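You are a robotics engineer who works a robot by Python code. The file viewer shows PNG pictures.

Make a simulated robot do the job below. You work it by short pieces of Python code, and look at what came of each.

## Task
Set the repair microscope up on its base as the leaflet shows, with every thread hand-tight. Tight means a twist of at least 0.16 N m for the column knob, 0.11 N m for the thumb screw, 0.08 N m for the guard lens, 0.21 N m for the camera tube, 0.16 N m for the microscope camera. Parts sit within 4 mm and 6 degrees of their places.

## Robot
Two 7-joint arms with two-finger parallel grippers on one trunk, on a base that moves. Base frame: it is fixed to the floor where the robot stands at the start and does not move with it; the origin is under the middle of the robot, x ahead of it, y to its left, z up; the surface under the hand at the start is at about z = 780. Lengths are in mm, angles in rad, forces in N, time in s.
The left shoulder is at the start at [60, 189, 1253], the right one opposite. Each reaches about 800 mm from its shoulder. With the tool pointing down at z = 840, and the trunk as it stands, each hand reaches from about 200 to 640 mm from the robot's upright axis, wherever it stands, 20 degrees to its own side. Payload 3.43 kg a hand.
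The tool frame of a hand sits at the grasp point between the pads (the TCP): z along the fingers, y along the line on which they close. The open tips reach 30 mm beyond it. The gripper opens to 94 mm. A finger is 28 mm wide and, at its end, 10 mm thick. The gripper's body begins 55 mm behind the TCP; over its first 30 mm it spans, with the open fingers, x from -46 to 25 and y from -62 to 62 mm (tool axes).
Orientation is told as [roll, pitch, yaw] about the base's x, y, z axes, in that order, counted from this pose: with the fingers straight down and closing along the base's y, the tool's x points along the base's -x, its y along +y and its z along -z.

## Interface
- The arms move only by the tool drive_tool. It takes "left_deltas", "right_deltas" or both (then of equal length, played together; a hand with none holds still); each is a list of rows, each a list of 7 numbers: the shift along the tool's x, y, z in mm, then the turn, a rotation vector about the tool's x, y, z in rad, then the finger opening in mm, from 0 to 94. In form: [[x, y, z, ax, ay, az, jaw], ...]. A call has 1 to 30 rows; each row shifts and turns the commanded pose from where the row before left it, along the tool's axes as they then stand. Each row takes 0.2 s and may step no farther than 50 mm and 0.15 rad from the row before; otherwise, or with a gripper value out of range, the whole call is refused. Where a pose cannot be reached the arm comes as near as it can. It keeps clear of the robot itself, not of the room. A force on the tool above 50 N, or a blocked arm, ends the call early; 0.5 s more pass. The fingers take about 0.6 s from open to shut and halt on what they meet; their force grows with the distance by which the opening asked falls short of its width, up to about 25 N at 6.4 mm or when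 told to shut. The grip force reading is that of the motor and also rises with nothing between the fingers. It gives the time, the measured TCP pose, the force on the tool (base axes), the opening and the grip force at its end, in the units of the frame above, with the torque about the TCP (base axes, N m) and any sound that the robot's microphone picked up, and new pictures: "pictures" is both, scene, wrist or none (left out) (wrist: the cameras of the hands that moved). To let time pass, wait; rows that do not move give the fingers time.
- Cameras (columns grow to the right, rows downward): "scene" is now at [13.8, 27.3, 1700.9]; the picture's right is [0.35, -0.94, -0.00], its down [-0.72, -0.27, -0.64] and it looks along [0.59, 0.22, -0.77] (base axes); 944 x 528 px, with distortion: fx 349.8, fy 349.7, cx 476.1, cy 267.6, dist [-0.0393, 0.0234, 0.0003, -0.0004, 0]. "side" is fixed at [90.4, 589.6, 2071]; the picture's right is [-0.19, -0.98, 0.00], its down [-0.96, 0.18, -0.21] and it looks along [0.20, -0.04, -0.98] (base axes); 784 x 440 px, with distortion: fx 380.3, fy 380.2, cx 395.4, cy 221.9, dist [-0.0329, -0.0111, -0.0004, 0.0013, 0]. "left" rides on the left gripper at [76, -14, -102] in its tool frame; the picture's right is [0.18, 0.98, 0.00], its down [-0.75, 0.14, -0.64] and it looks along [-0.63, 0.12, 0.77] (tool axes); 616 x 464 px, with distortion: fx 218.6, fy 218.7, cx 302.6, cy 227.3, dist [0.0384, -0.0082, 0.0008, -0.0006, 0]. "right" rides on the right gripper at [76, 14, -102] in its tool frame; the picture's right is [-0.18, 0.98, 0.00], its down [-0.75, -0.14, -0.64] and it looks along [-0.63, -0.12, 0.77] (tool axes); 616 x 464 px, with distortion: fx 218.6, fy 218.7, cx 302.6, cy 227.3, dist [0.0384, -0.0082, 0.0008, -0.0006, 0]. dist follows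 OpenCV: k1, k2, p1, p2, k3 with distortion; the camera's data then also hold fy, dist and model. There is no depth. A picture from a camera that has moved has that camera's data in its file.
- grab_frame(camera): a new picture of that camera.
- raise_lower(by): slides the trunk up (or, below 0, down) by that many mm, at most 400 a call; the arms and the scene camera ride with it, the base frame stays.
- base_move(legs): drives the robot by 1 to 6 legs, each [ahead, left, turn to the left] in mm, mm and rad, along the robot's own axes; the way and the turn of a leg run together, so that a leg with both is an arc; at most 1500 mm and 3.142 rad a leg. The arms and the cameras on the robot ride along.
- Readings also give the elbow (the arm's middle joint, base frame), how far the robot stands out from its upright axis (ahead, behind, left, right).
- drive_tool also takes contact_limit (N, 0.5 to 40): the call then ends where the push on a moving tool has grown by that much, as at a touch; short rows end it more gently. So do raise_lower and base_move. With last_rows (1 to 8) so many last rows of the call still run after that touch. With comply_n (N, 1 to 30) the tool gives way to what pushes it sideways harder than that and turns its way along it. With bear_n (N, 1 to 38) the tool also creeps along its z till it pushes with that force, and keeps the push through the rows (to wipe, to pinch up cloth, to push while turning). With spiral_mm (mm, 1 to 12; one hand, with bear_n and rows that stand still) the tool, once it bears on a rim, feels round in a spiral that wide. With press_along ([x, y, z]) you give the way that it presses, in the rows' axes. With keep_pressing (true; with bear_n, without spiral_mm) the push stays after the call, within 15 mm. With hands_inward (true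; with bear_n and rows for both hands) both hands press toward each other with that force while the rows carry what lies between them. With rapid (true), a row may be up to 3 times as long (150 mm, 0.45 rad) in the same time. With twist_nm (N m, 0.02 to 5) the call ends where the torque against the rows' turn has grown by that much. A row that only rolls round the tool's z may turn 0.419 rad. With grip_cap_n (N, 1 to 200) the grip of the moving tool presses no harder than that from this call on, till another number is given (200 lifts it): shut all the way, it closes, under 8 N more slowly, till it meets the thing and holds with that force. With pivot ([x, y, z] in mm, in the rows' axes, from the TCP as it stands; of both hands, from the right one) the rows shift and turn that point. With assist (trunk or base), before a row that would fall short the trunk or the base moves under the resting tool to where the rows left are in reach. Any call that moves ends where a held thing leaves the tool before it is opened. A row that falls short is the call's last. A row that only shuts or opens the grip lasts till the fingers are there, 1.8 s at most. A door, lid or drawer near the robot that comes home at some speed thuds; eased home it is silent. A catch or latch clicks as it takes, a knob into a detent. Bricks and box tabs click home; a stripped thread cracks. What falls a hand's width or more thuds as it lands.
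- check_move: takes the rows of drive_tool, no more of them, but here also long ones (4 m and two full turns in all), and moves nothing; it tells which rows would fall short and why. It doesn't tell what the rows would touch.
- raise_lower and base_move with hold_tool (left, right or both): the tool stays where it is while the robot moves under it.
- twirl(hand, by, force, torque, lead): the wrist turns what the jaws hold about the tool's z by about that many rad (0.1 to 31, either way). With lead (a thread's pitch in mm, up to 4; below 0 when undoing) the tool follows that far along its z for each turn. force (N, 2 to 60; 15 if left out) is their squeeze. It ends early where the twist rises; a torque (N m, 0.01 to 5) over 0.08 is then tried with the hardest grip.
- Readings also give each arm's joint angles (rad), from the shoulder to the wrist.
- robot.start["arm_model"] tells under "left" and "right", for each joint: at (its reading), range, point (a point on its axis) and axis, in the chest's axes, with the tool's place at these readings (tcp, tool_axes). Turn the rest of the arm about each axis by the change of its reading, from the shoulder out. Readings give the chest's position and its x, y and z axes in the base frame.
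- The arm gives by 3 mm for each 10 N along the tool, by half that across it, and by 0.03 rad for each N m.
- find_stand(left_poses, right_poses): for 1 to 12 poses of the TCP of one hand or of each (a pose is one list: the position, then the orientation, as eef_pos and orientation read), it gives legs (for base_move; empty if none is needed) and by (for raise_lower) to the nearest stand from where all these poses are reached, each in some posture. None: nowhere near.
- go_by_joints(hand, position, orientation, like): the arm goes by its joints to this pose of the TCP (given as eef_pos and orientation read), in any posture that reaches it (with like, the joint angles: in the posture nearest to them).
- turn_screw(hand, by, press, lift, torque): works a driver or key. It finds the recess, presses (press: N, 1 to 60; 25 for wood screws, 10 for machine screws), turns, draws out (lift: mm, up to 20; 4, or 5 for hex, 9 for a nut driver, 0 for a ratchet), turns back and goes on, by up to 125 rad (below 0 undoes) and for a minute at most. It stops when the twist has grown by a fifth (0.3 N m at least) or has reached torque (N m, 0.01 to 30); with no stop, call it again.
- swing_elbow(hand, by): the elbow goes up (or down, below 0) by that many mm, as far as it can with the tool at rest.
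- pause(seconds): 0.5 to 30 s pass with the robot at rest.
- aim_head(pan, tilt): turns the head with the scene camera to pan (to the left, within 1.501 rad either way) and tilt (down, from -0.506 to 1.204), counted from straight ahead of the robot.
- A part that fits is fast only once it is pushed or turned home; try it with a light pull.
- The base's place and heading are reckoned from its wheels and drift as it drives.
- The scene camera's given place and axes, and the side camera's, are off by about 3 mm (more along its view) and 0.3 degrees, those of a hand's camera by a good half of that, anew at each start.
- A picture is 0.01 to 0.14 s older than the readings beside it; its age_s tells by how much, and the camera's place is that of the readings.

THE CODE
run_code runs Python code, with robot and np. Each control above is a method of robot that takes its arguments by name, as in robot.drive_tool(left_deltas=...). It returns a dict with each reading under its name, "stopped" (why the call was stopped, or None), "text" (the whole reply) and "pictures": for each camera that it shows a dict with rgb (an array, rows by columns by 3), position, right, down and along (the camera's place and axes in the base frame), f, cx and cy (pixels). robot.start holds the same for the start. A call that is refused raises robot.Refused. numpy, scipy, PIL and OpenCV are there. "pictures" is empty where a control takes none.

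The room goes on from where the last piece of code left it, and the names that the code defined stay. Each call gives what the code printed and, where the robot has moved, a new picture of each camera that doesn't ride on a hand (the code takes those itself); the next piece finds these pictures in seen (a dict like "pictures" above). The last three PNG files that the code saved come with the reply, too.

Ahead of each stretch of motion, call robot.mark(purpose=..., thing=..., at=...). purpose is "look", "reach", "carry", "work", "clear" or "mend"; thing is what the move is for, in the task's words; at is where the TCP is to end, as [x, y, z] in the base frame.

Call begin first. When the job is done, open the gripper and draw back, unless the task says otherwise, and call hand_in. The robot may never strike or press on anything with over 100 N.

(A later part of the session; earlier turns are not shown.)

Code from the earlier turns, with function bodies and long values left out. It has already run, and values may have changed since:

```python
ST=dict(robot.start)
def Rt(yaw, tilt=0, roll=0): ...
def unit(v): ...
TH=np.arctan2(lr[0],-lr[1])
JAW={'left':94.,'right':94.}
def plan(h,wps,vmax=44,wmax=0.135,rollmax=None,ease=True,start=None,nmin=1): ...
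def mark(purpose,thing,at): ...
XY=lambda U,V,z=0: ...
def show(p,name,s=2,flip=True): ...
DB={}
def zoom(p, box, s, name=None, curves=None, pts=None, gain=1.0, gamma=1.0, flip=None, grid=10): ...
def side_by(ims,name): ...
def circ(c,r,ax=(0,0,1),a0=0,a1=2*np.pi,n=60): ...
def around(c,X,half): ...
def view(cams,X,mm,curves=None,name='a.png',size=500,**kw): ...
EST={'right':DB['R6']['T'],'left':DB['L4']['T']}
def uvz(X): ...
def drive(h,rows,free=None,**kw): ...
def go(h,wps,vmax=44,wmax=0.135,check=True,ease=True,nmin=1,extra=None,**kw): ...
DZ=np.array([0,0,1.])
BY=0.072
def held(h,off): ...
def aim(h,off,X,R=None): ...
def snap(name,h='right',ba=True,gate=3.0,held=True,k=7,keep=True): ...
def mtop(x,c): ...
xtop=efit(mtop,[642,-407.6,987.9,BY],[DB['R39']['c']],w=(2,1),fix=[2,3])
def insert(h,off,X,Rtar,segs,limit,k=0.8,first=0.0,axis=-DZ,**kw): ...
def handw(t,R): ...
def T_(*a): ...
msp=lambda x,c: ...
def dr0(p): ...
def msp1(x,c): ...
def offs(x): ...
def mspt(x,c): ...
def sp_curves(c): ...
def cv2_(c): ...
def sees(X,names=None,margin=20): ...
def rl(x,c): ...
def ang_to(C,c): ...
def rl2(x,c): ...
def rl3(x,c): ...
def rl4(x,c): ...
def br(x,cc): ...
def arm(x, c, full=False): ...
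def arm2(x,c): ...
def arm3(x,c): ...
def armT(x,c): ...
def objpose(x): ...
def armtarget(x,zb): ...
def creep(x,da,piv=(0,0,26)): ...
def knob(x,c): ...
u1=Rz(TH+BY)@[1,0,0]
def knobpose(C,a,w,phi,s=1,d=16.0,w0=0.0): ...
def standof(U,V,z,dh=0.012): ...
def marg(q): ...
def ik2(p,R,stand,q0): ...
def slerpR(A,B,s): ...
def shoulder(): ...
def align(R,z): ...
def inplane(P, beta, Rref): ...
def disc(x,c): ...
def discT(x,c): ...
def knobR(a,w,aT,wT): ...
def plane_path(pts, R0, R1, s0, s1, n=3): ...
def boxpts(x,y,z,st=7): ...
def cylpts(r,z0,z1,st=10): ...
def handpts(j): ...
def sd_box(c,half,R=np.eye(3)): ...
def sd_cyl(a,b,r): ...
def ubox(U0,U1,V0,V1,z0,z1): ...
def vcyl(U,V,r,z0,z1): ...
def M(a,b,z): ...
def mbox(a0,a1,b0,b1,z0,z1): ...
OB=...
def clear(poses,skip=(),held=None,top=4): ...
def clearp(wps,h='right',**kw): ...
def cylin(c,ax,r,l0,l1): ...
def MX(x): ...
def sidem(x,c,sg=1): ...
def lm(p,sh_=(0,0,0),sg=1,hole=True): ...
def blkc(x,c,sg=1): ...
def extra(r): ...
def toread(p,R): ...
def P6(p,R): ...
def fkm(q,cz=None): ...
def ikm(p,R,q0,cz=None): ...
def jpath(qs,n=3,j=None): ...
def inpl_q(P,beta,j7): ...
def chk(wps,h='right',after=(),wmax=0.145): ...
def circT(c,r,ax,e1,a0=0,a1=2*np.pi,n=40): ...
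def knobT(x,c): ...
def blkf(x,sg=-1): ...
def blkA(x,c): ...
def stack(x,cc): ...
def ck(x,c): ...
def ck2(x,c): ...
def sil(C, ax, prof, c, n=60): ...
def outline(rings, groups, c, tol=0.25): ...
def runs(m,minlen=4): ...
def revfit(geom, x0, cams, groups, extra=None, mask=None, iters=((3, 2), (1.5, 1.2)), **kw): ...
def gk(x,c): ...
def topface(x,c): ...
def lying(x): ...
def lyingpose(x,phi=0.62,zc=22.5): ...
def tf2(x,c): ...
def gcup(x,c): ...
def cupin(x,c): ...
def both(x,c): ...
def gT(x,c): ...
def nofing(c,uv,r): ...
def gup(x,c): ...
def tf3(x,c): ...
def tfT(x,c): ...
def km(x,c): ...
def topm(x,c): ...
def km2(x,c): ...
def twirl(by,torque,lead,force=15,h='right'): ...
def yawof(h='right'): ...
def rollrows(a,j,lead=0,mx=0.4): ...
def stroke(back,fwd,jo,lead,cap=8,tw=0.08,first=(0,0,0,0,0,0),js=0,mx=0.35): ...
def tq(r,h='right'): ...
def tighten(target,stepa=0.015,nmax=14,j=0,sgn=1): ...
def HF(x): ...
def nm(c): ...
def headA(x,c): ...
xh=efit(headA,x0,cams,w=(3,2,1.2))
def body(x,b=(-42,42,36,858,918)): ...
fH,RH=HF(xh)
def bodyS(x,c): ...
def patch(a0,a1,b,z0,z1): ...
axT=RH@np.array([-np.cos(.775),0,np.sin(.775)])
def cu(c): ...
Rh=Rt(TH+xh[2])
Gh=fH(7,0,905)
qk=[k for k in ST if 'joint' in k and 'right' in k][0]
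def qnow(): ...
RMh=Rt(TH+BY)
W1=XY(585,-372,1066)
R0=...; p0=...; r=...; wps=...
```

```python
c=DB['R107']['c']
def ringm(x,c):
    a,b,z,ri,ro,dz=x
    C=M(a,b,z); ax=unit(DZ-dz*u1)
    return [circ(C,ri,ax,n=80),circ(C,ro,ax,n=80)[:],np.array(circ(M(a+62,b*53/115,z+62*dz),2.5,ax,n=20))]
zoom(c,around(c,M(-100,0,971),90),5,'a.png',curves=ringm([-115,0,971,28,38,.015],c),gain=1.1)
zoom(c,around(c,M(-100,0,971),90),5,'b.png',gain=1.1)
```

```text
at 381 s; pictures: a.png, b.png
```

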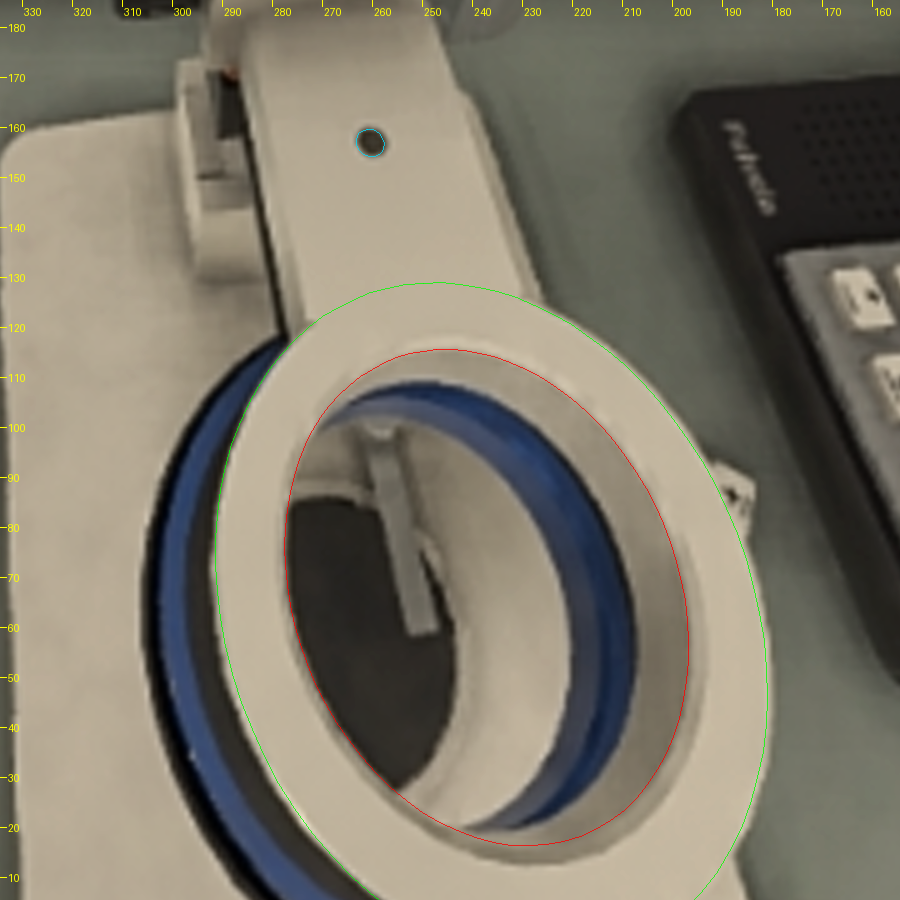

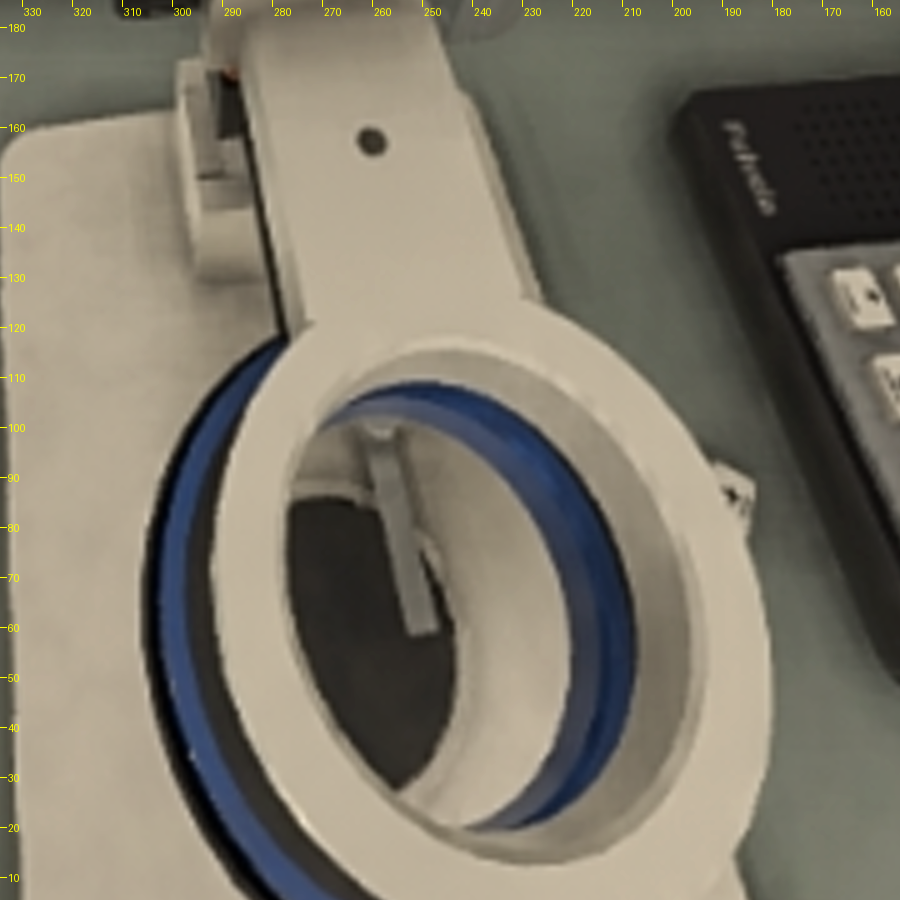

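```python
mark('reach','microscope head',Gh)
wps=[(XY(578,-215,1020),Rh,94),(fH(7,0,975),Rh,94)]
clearp(wps); r=go('right',wps)
c=snap('R108')
view([c],fH(-10,0,890),95,curves=lambda c:cu(c)+headA(xh,DB['R89']['c'])+[circT(fH(-65.1,31,937.4),15.9,axT,DZ)],name='a.png',size=900,gain=1.2)
```

```text
clear: [(('fingers', 'tubes'), 2.0, 6), (('fingers', 'head'), 21.1, 6), (('fingers', 'port'), 22.0, 5), (('fingers', 'cknob'), 22.5, 0)]
right t 383.1 uvz [ 575.  -139.3  975.5] ori [0.002 0.001 0.009] F [ 0.3  0.9 -0.3] T [-0.02  0.03  0.  ] w 94.1 g 0.0 q [ 0.05  0.72  0.77  1.49  0.01  0.17 -0.05] chest 1344.2 
   >> stops so far: 3, the hardest at 74 N
   read-pred [-1.4  1.4  0.5] [2. 1. 1.]
R108 {'R33': 112, 'R32': 72, 'R99': 21, 'R4': 26, 'R89': 80, 'R40': 31, 'L0': 52}
BA 45 pics 3161 pts med px 0.16 mount [ 71.801  12.899 -98.814] [-0.093 -2.134 -2.718] drift {5: array([6.663, 2.075, 8.869])}
   R108 inl 171 true-read [-0.1  0.1  0.5 -0.3  0.8 -0.9]
   est [ 575.31 -139.18  975.8 ] [0.003 0.003 0.01 ]
Traceback (most recent call last):
  File "code23", line 110, in view
    hf=max(8,int(mm*c['f']/np.dot(np.array(X)-c['position'],c['along']))); cu=curves(c) if callable(curves) else curves
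                                                                              ~~~~~~^^^
  File "code205", line 5, in <lambda>
    view([c],fH(-10,0,890),95,curves=lambda c:cu(c)+headA(xh,DB['R89']['c'])+[circT(fH(-65.1,31,937.4),15.9,axT,DZ)],name='a.png',size=900,gain=1.2)
                                                    ~~~~~^^^^^^^^^^^^^^^^^^^
  File "code190", line 6, in headA
    f,Rm=HF(x); n=nm(c); pa,pz,pr,tz,ea,eb,ez,el,er=x[3:12]; cu=[]
                  ~~^^^
  File "code190", line 4, in nm
    def nm(c): return [k for k,v in CH.items() if v is c][0]
                      ~~~~~~~~~~~~~~~~~~~~~~~~~~~~~~~~~~~^^^
IndexError: list index out of range
at 383 s; pictures: scene, side
```

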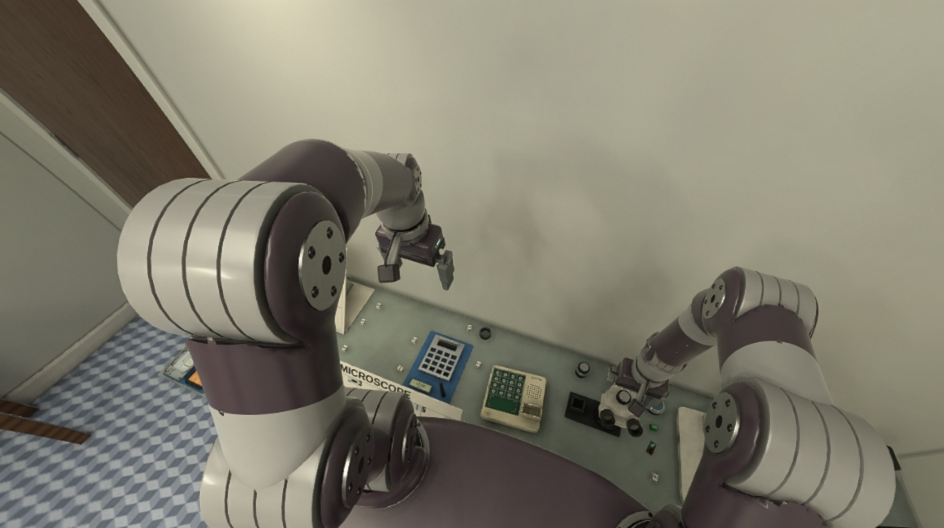

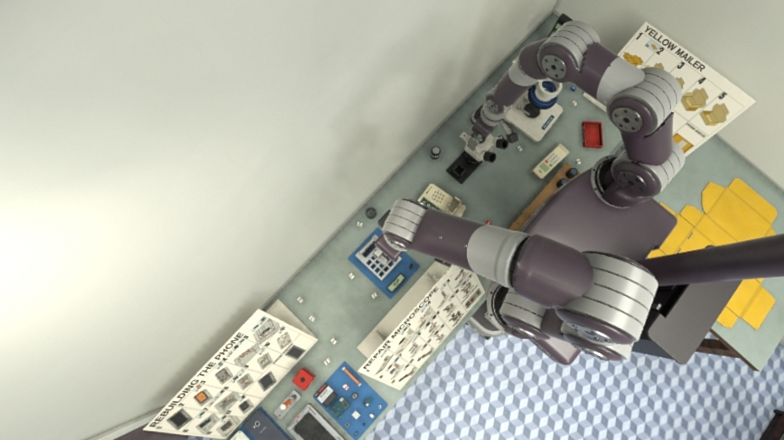

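```python
def headcur(f,Rm):
    ax=Rm@np.array([-np.cos(.775),0,np.sin(.775)])
    return [circ(f(8.14,0,933.4),12.4,Rm[:,2],n=40),circT(f(-65.1,31,937.4),15.9,ax,Rm[:,2]),circT(f(-65.1,-31,937.4),15.9,ax,Rm[:,2]),circ(f(62,0,862.3),2.7,Rm[:,2],n=20),circ(f(0,0,800),27.5,Rm[:,2]),circ(f(0,0,782),27.5,Rm[:,2])]
c=DB['R108']['c']
view([c],fH(-10,0,890),105,curves=headcur(fH,RH)+cu(c)[:1]+cu(c)[2:3],name='a.png',size=1000,gain=1.3);
```

```text
at 383 s; pictures: a.png
```

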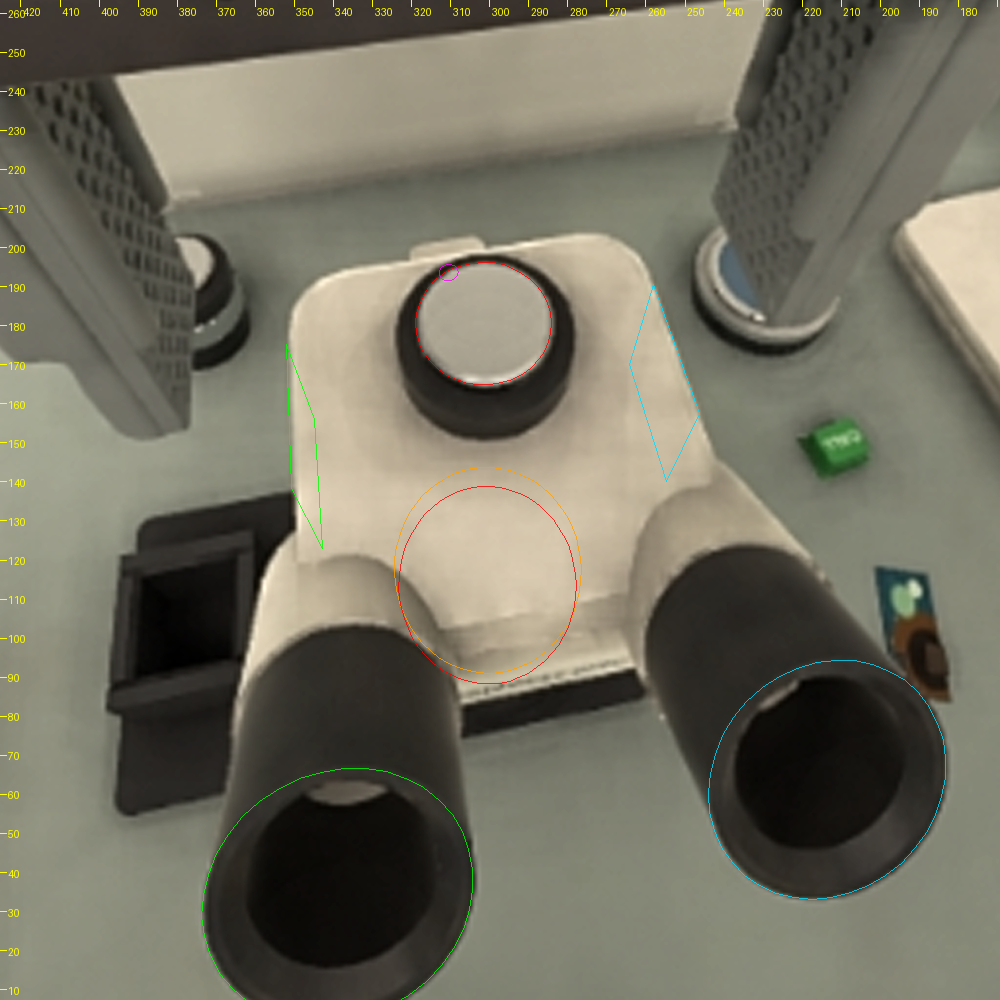

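```python
Gh=fH(7,0,906)
r=go('right',[(fH(7,0,955),Rh,94),(Gh,Rh,94)],vmax=30)
if not r['stopped']:
    c=snap('R109',ba=False)
    r=drive('right',[[0,0,0,0,0,0,0]],grip_cap_n=200)
    c2=snap('R110',ba=False)
    view([c,c2],fH(-20,0,915),75,curves=headcur(fH,RH)[:3],name='a.png',size=800,gain=1.3)
```

```text
right t 384.2 uvz [ 577.2 -139.9  906.1] ori [0.003 0.005 0.011] F [0.  0.  1.2] T [ 0.02 -0.01  0.01] w 94.1 g 0.1 q [ 0.05  0.96  0.76  1.31  0.03  0.11 -0.07] chest 1344.2 
   >> stops so far: 3, the hardest at 74 N
   read-pred [0.8 0.8 0.1] [3. 5. 2.]
   est [ 576.81 -140.3   906.05] [0.002 0.003 0.01 ]
right t 385.4 uvz [ 576.9 -139.7  906.6] ori [0.001 0.    0.01 ] F [-0.2 -0.6  3.6] T [0.16 0.02 0.06] w 80.1 g 24.9 q [ 0.05  0.96  0.76  1.32  0.    0.1  -0.05] chest 1344.2 
   >> stops so far: 3, the hardest at 74 N
   read-pred [0.1 0.6 0.6] [-0. -3. -0.]
   est [ 576.84 -140.15  906.19] [0.001 0.002 0.01 ]
at 385 s; pictures: scene, side, a.png
```

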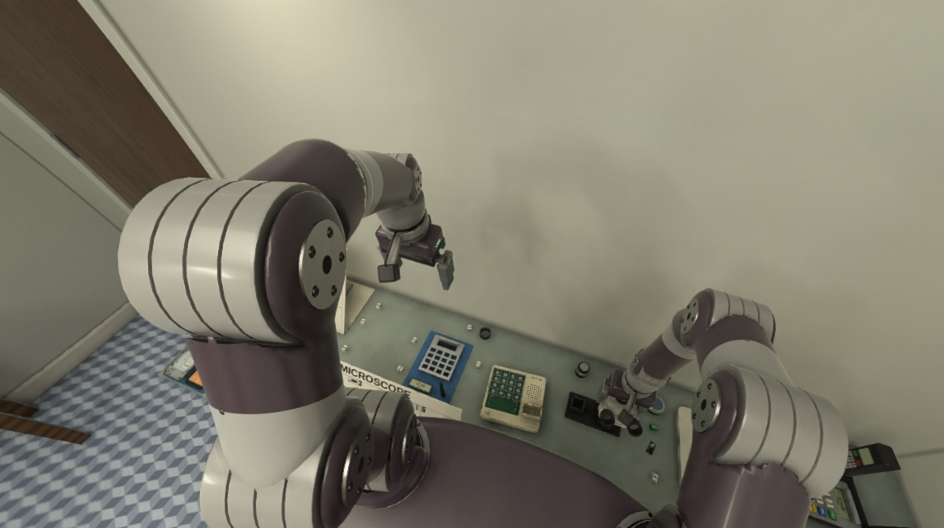

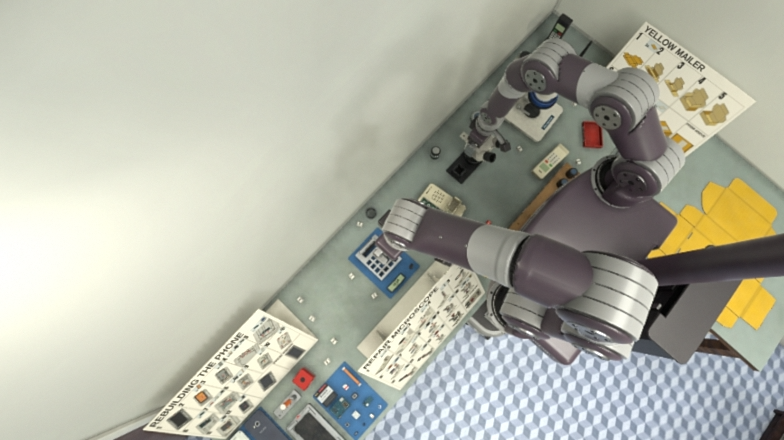

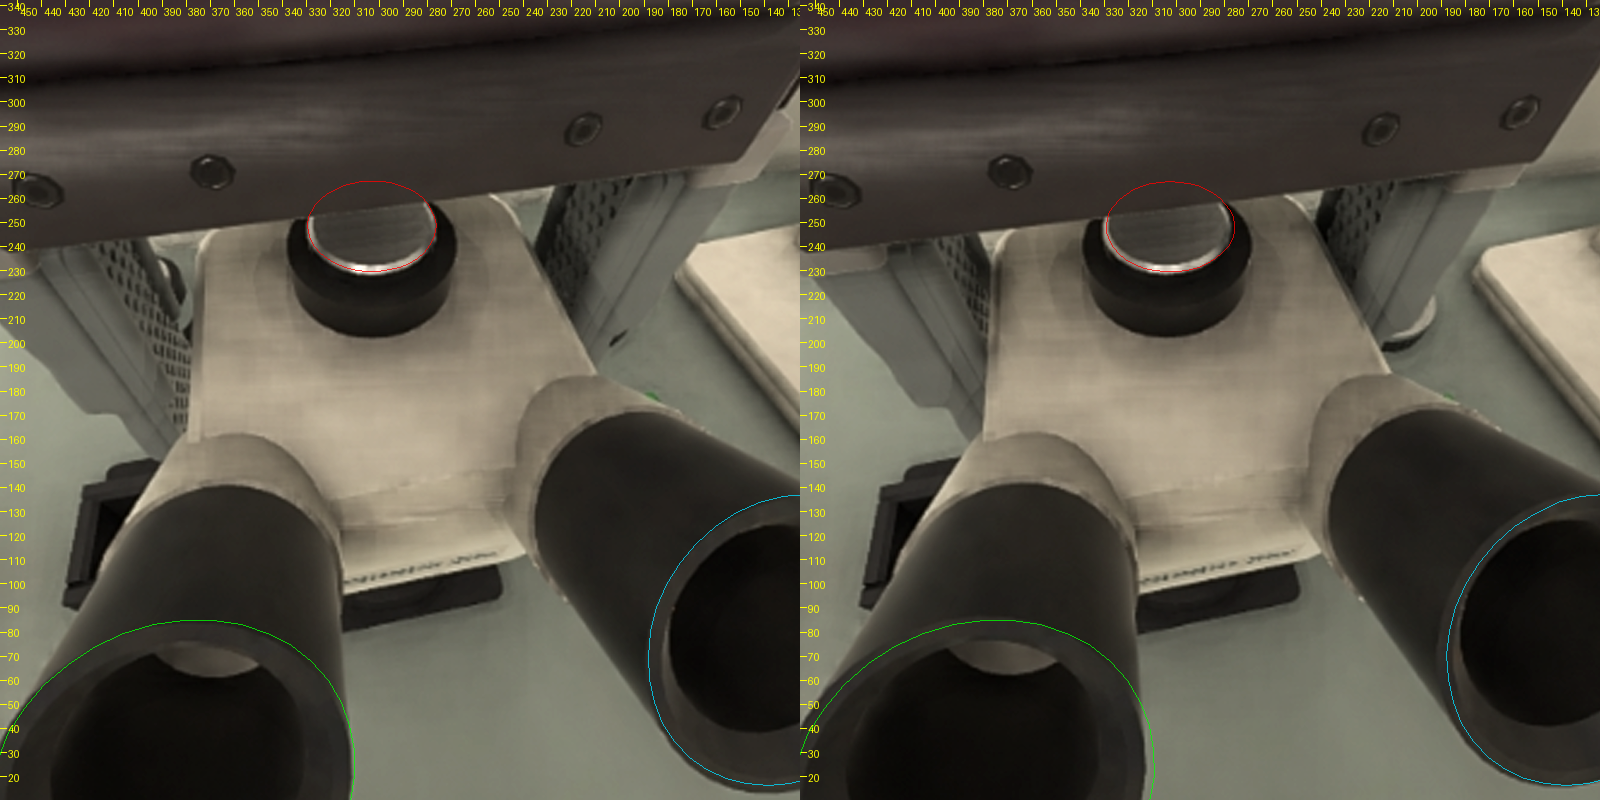

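```python
mark('carry','microscope head',M(-108,0,1019))
p0,R0=EST['right']
r=go('right',[(p0+[0,0,45],R0,0)],vmax=16,extra=[[0,0,0,0,0,0,0]]*2); print(extra(r))
c3=snap('R111',ba=False)
view([c2,c3],fH(-20,0,935),75,name='a.png',size=800,gain=1.3)
side_by([zoom(DB[n]['c'],(100,0,480,290),2.2,gain=1.3) for n in('R110','R111')],'a.png')
```

```text
right t 386.8 uvz [ 577.1 -142.9  950.8] ori [-0.001  0.     0.01 ] F [-0.5  0.7 -7.1] T [ 0.  -0.1  0. ] w 80.1 g 25.1 q [ 0.05  0.8   0.76  1.44  0.    0.13 -0.05] chest 1344.5 
   >> stops so far: 3, the hardest at 74 N
   read-pred [ 0.3 -2.8 -0.4] [-2. -2. -0.]
['right_mean force: [0.26, -0.06, -7.32]']
   est [ 576.91 -140.84  951.09] [0.001 0.001 0.01 ]
at 387 s; pictures: scene, side, a.png
```

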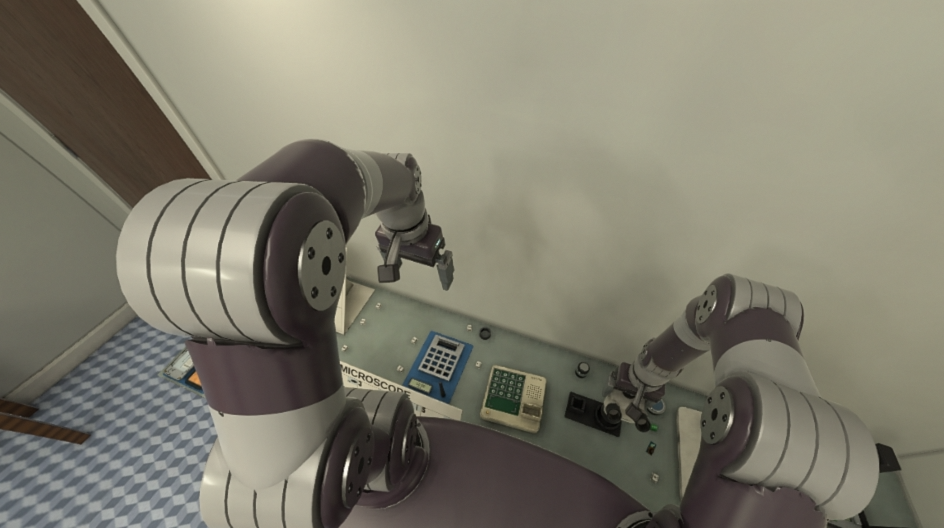

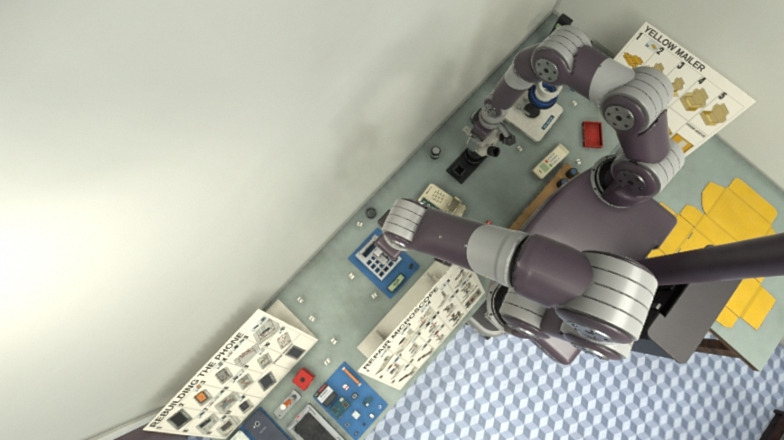

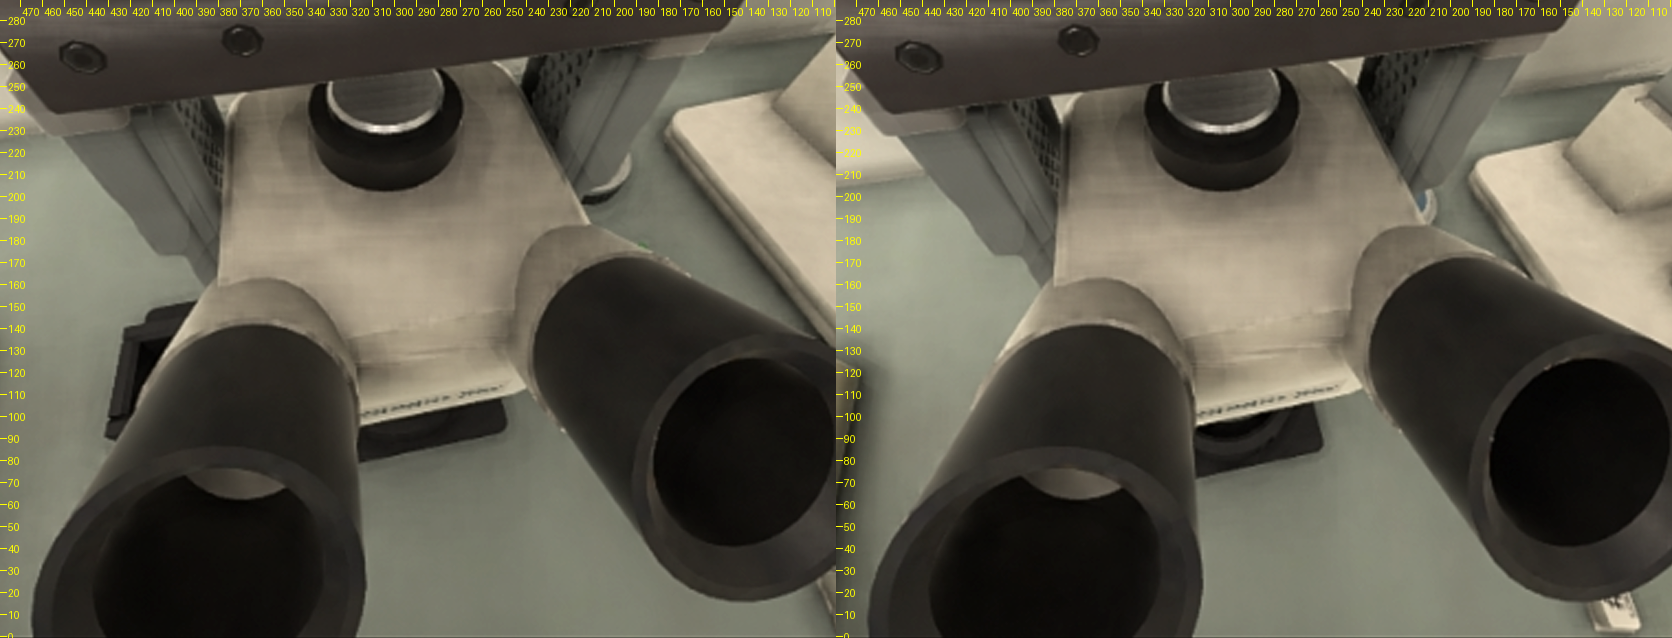

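```python
for k in ('head','port','tubes','tab'): OB.pop(k)
OB['stand']=ubox(530,610,-180,-30,777,805)
offH=np.array([7.4,0,124.2])       # objective's lower end in the tool frame
heldH=np.r_[cylin(np.array([7.4,0,48.]),np.array([0,0,1.]),27.5,0,76),boxpts((-27,47),(-38,38),(-12,48)),boxpts((-65,-27),(-9,9),(44,48),5)]
RING=M(-115,0,971)
Rins=Rt(TH+BY,-0.012)  # ring's axis leans a little to the front with the arm's droop
print(uvz(Rins[:,2]))
pA,_=aim('right',offH,RING+[0,0,9],Rins)
p0,R0=EST['right']
wps=[(XY(570,-165,1075),slerpR(R0,Rins,.1),0),(XY(548,-300,1122),slerpR(R0,Rins,.6),0),(pA+[0,0,12],Rins,0),(pA,Rins,0)]
clearp(wps,held=heldH); chk(wps)
```

```text
[-0.012 -0.001 -1.   ]
   clear: [(('held', 'armring'), 7.9, 10), (('held', 'beam'), 10.2, 10), (('held', 'stand'), 41.6, 0), (('held', 'cknob'), 42.5, 10)]
  rows 10 k 1 every row is in reach
at 387 s; pictures: scene, side
```

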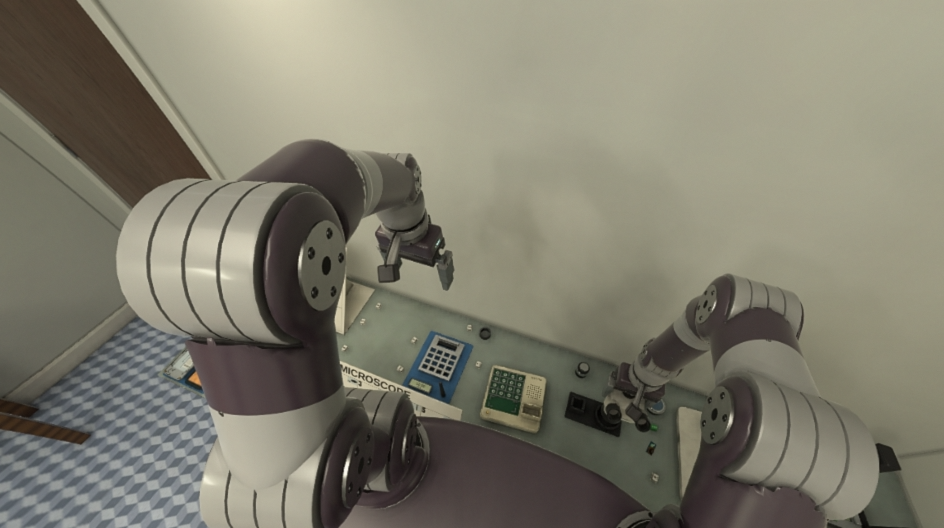

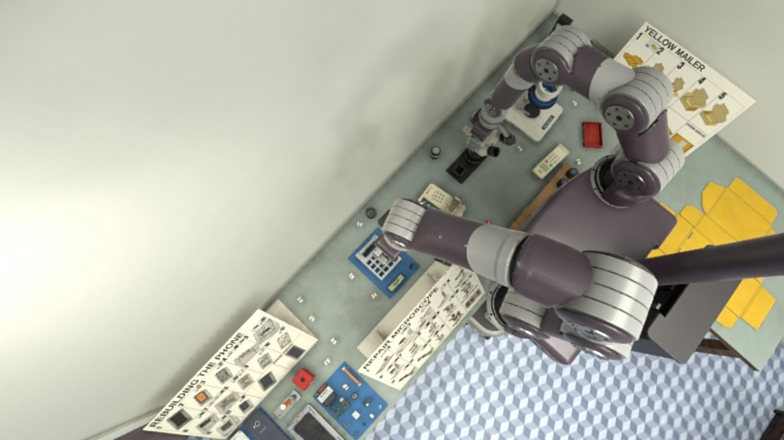

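```python
Rins=Rt(TH+BY,0.012)
pA,_=aim('right',offH,RING+[0,0,9],Rins)
wps=[(XY(570,-165,1075),slerpR(R0,Rins,.1),0),(XY(548,-300,1122),slerpR(R0,Rins,.6),0),(pA+[0,0,14],Rins,0),(pA,Rins,0)]
clearp(wps,held=heldH)
r=go('right',wps,vmax=36,extra=[[0,0,0,0,0,0,0]]*2); print(extra(r))
c=snap('R112',gate=4)
zoom(c,(100,0,480,290),3.5,'a.png',gain=1.3,curves=[circ(RING,28),circ(RING,38),circ(held('right',offH),27.5)])
```

```text
clear: [(('held', 'armring'), 7.9, 10), (('held', 'beam'), 10.7, 10), (('held', 'stand'), 41.7, 0), (('held', 'cknob'), 45.0, 10)]
right t 390.0 uvz [ 530.1 -417.  1105.3] ori [-0.002 -0.015  0.068] F [ 0.  -0.3 -8. ] T [ 0.02 -0.08 -0.01] w 80.1 g 25.1 q [ 0.79  0.54  0.55  1.49  0.02  0.55 -0.86] chest 1344.2 
   >> stops so far: 3, the hardest at 74 N
   read-pred [-2.7 -1.7  1. ] [-2. -3. -4.]
['right_mean force: [0.33, -0.25, -8.17]']
R112 {'R107': 31, 'R48': 28, 'R63': 10, 'R39': 25, 'R45': 20, 'R35': 11, 'R100': 13}
BA 46 pics 3162 pts med px 0.16 mount [ 71.817  12.904 -98.811] [-0.094 -2.238 -2.661] drift {5: array([6.742, 2.13 , 9.155])}
   R112 inl 37 true-read [ 0.3 -0.   0.2 -0.4 -1.3 -0.9]
   est [ 530.78 -417.17 1105.81] [-0.001 -0.017  0.069]
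at 390 s; pictures: scene, side, a.png
```

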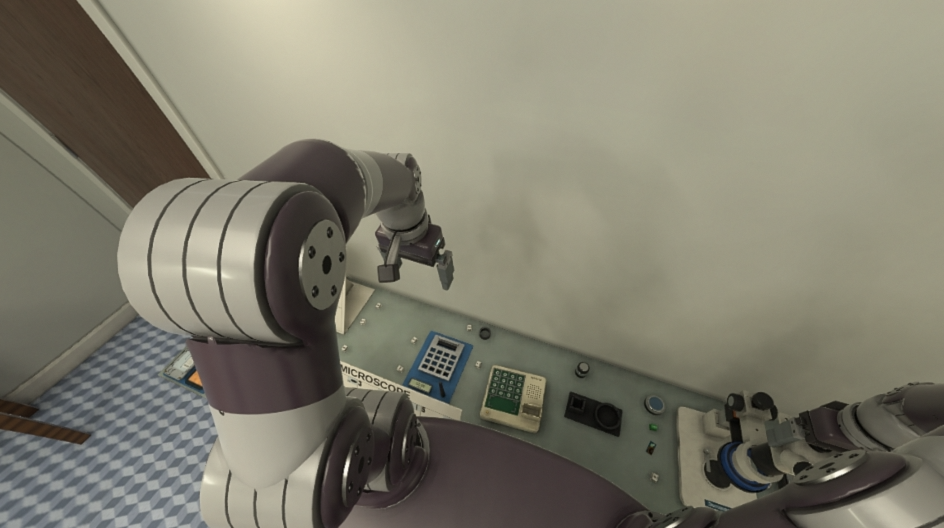

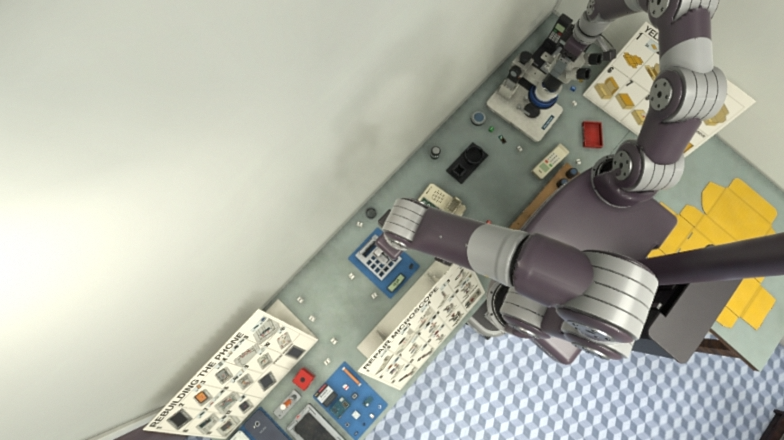

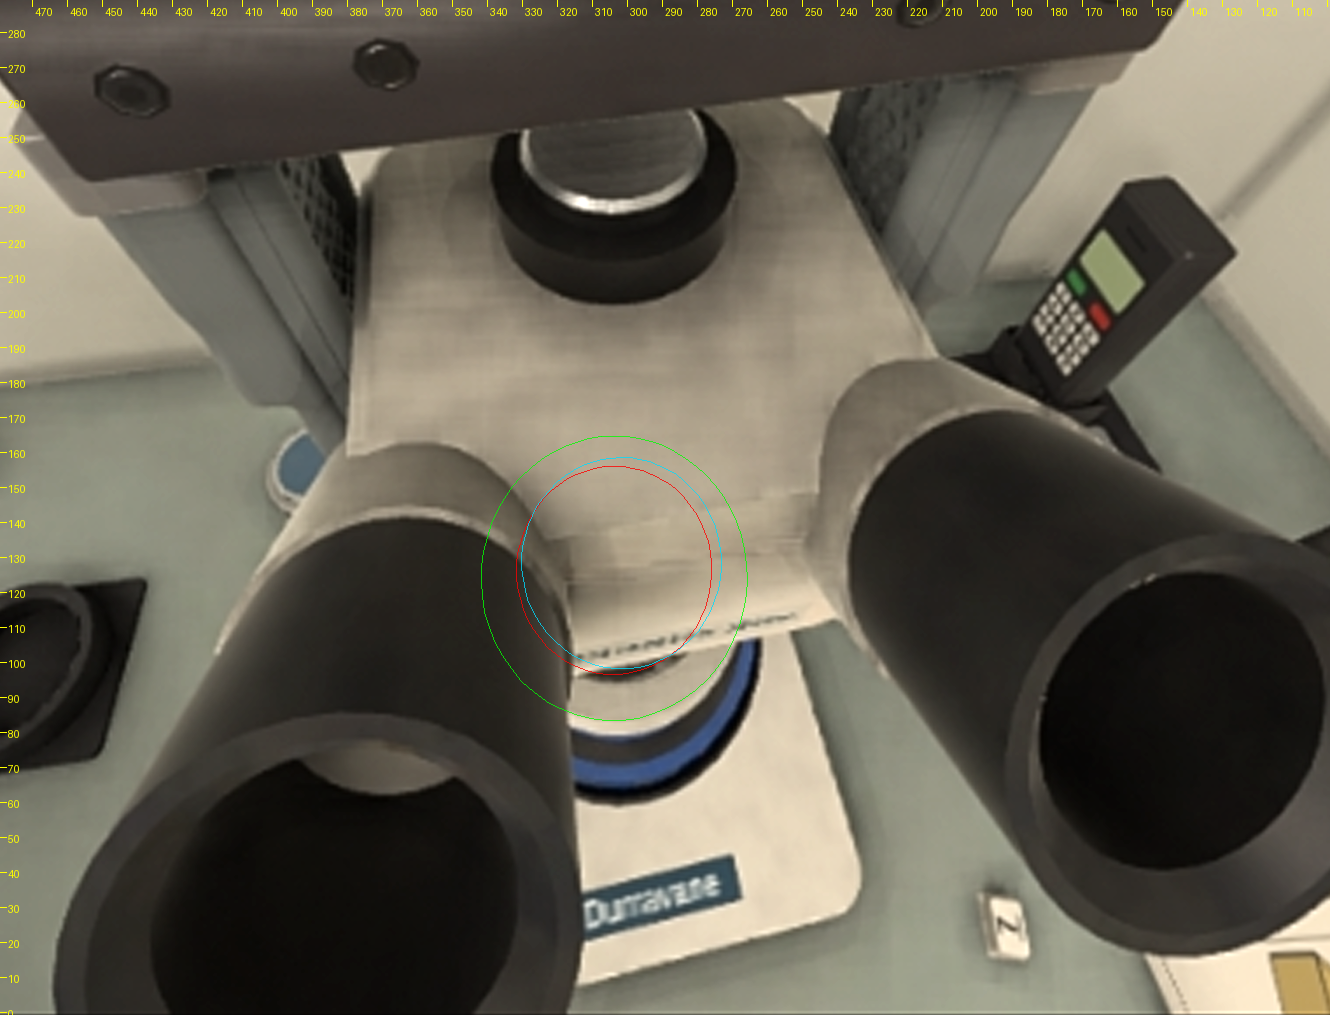

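```python
print(uvz(held('right',offH)-RING))
a=zoom(c,(255,50,335,125),10,gain=1.6,gamma=.8,curves=[circ(RING,28),circ(RING,38),circ(held('right',offH),27.5),circ(RING-[0,0,24],38),circ(M(-115,0,922),46)]); b=zoom(c,(255,50,335,125),10,gain=1.6,gamma=.8); side_by([a,b],'a.png')
s=seen['scene']; d=seen['side']
side_by([zoom(s,around(s,RING+[0,0,20],45),8,gain=1.4),zoom(d,around(d,RING+[0,0,20],45),8,gain=1.4)],'b.png')
side_by([zoom(DB[n]['c'],(255,50,335,125),10,gain=2,gamma=.7) for n in('R110','R111')],'c.png')
```

```text
[-1.439 -1.929 10.499]
at 390 s; pictures: a.png, b.png, c.png
```

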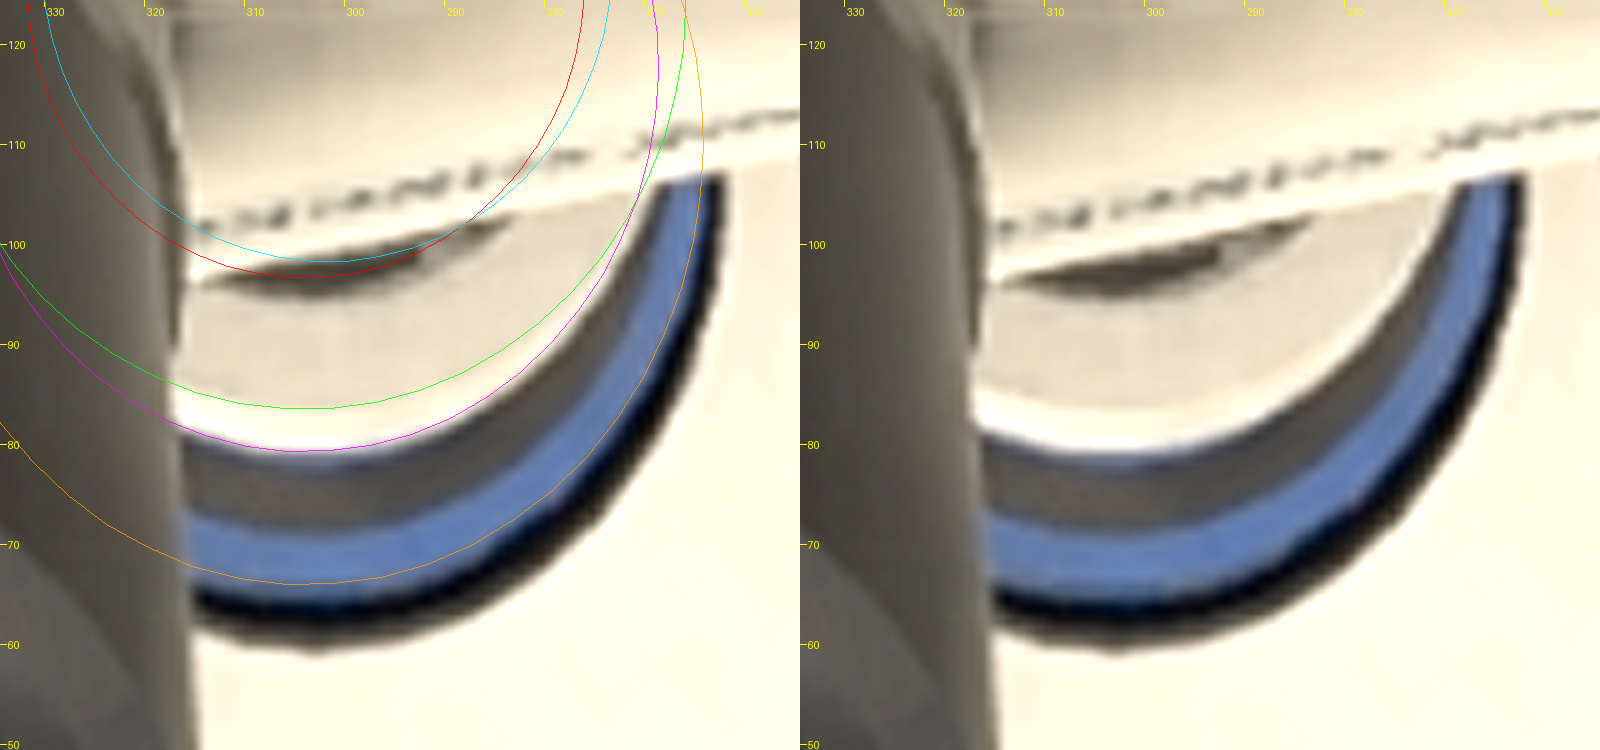

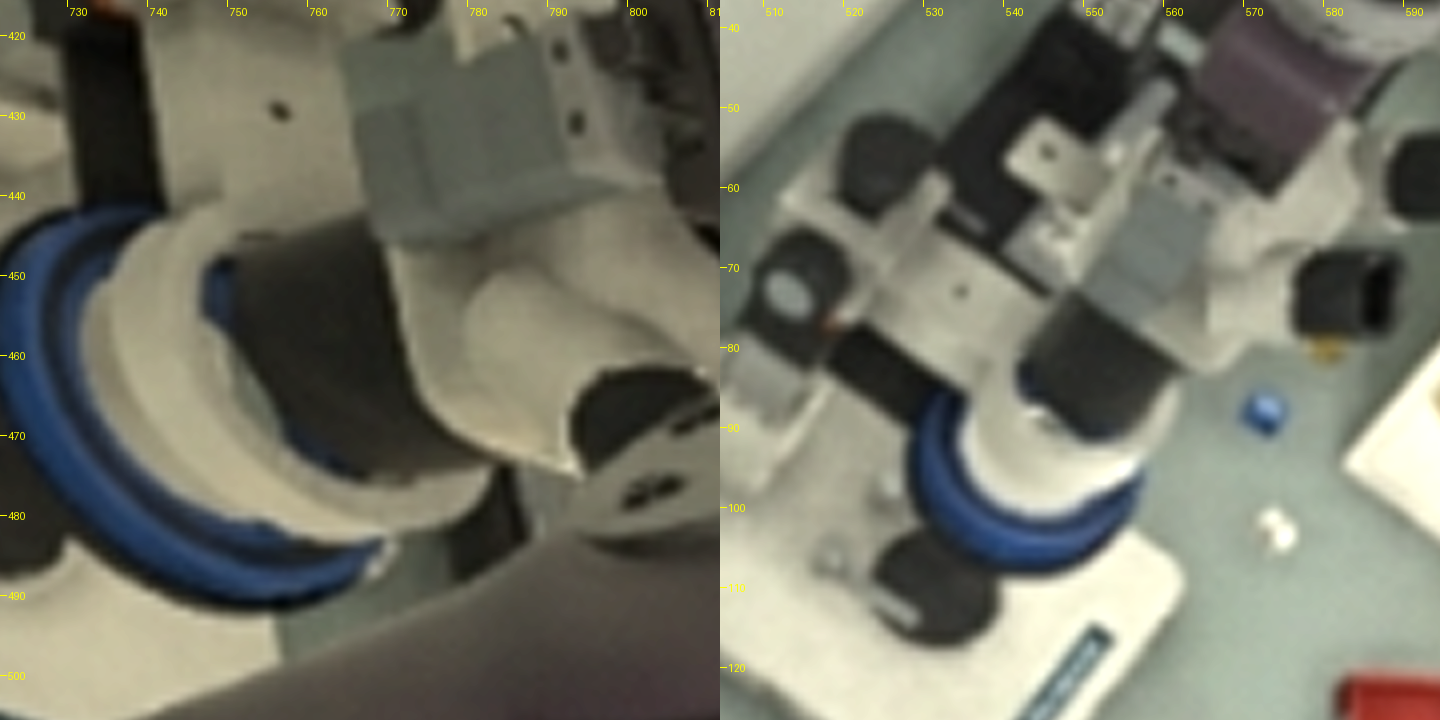

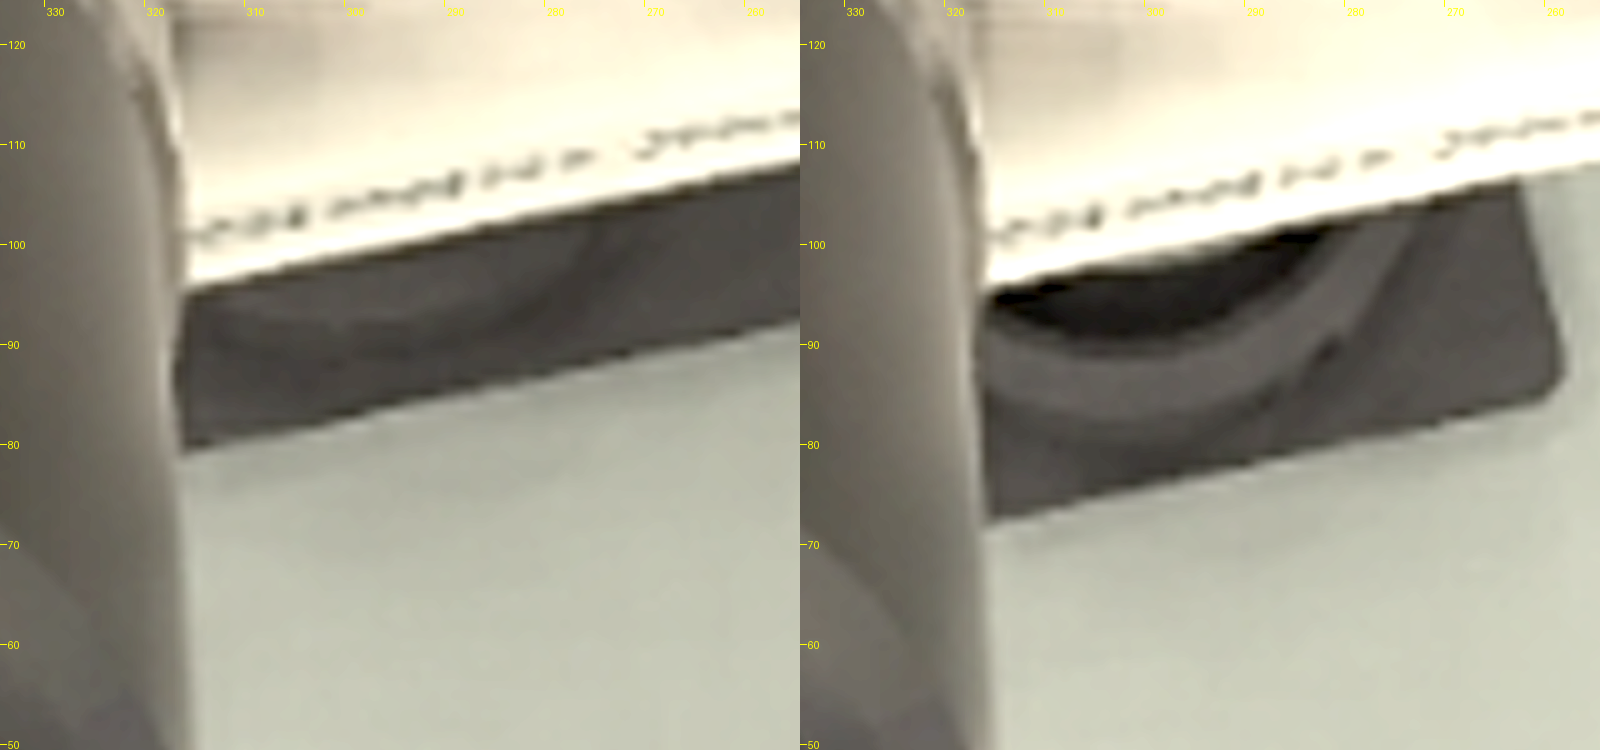

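```python
axR=unit(-DZ+0.012*u1)
r=insert('right',offH,RING+[0,0,10],Rins,[(2,2.5),(8,2),(8,5)],6,k=0.9,axis=axR); print(extra(r))
print(uvz(held('right',offH)-RING))
```

```text
corr [1.433 1.929 0.019] [-0.003  0.005  0.004]
right t 392.5 uvz [ 533.4 -415.6 1089.4] ori [-0.003 -0.006  0.076] F [-1.6 -0.3 -8.2] T [-0.02  0.   -0.01] w 80.1 g 24.9 q [ 0.78  0.58  0.56  1.47  0.    0.53 -0.84] chest 1343.1 STOP stopped in row 10 (right hand): the force on the tool changed by as much as was asked; the commanded pose now lies on the row's line, as far along as the tool got
   >> stops so far: 3, the hardest at 74 N | stopped in row 10 (right hand): the force on the tool changed by as much as was asked; the commanded pose now lies on the row's line, as far along as the tool got
[]
[-0.191 -0.729 -5.842]
at 393 s; pictures: scene, side
```

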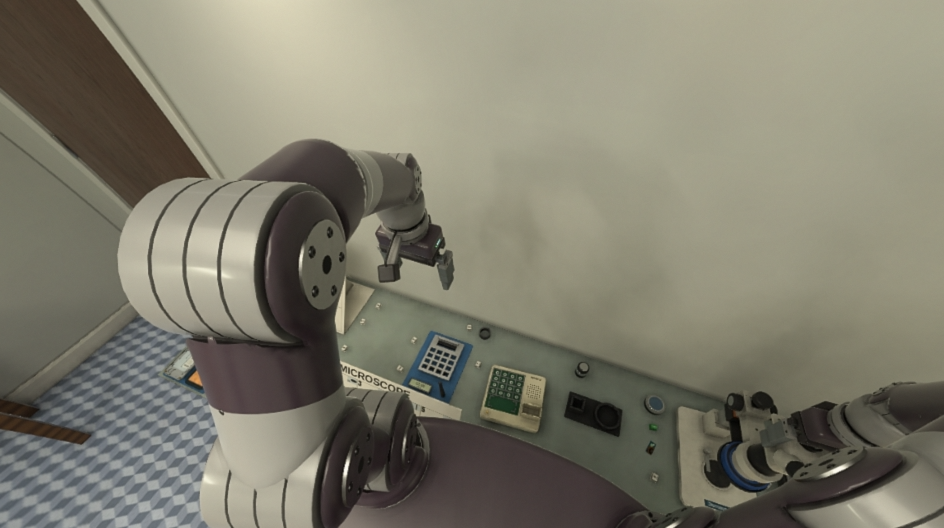

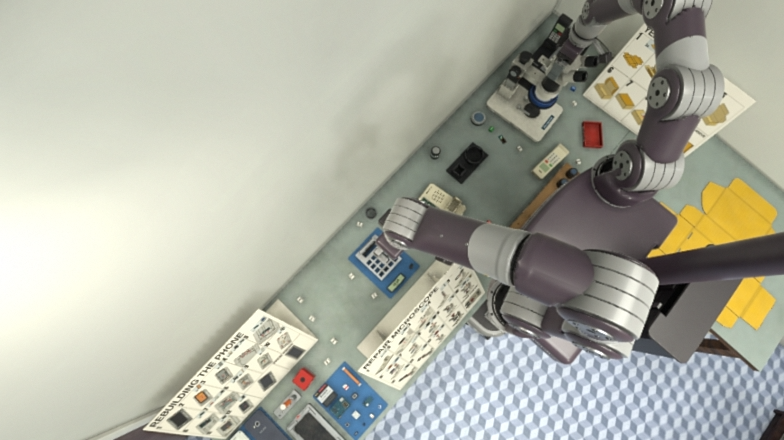

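```python
R=EST['right'][1]; dn=R.T@axR
cor=R.T@np.array([-0.5,0,0.])
rows=[[*(dn*2+cor),0,0,0,0]]+[[*(dn*2),0,0,0,0]]*3+[[*(dn*5),0,0,0,0]]*9+[[0,0,0,0,0,0,0]]*2
r=drive('right',rows,contact_limit=8); print(extra(r))
print(uvz(held('right',offH)-RING))
```

```text
right t 395.7 uvz [ 533.5 -414.8 1037.3] ori [-0.005 -0.006  0.076] F [-2.9 -1.5 -6. ] T [-0.04  0.05  0.01] w 80.1 g 24.3 q [ 0.77  0.71  0.59  1.4   0.    0.43 -0.83] chest 1343.2 
   >> stops so far: 3, the hardest at 74 N
   read-pred [-0.1  0.5  0.9] [-2. -0. -0.]
['right_mean force: [-0.45, -1.87, -7.31]']
[  0.01   -0.333 -58.614]
at 396 s; pictures: scene, side
```

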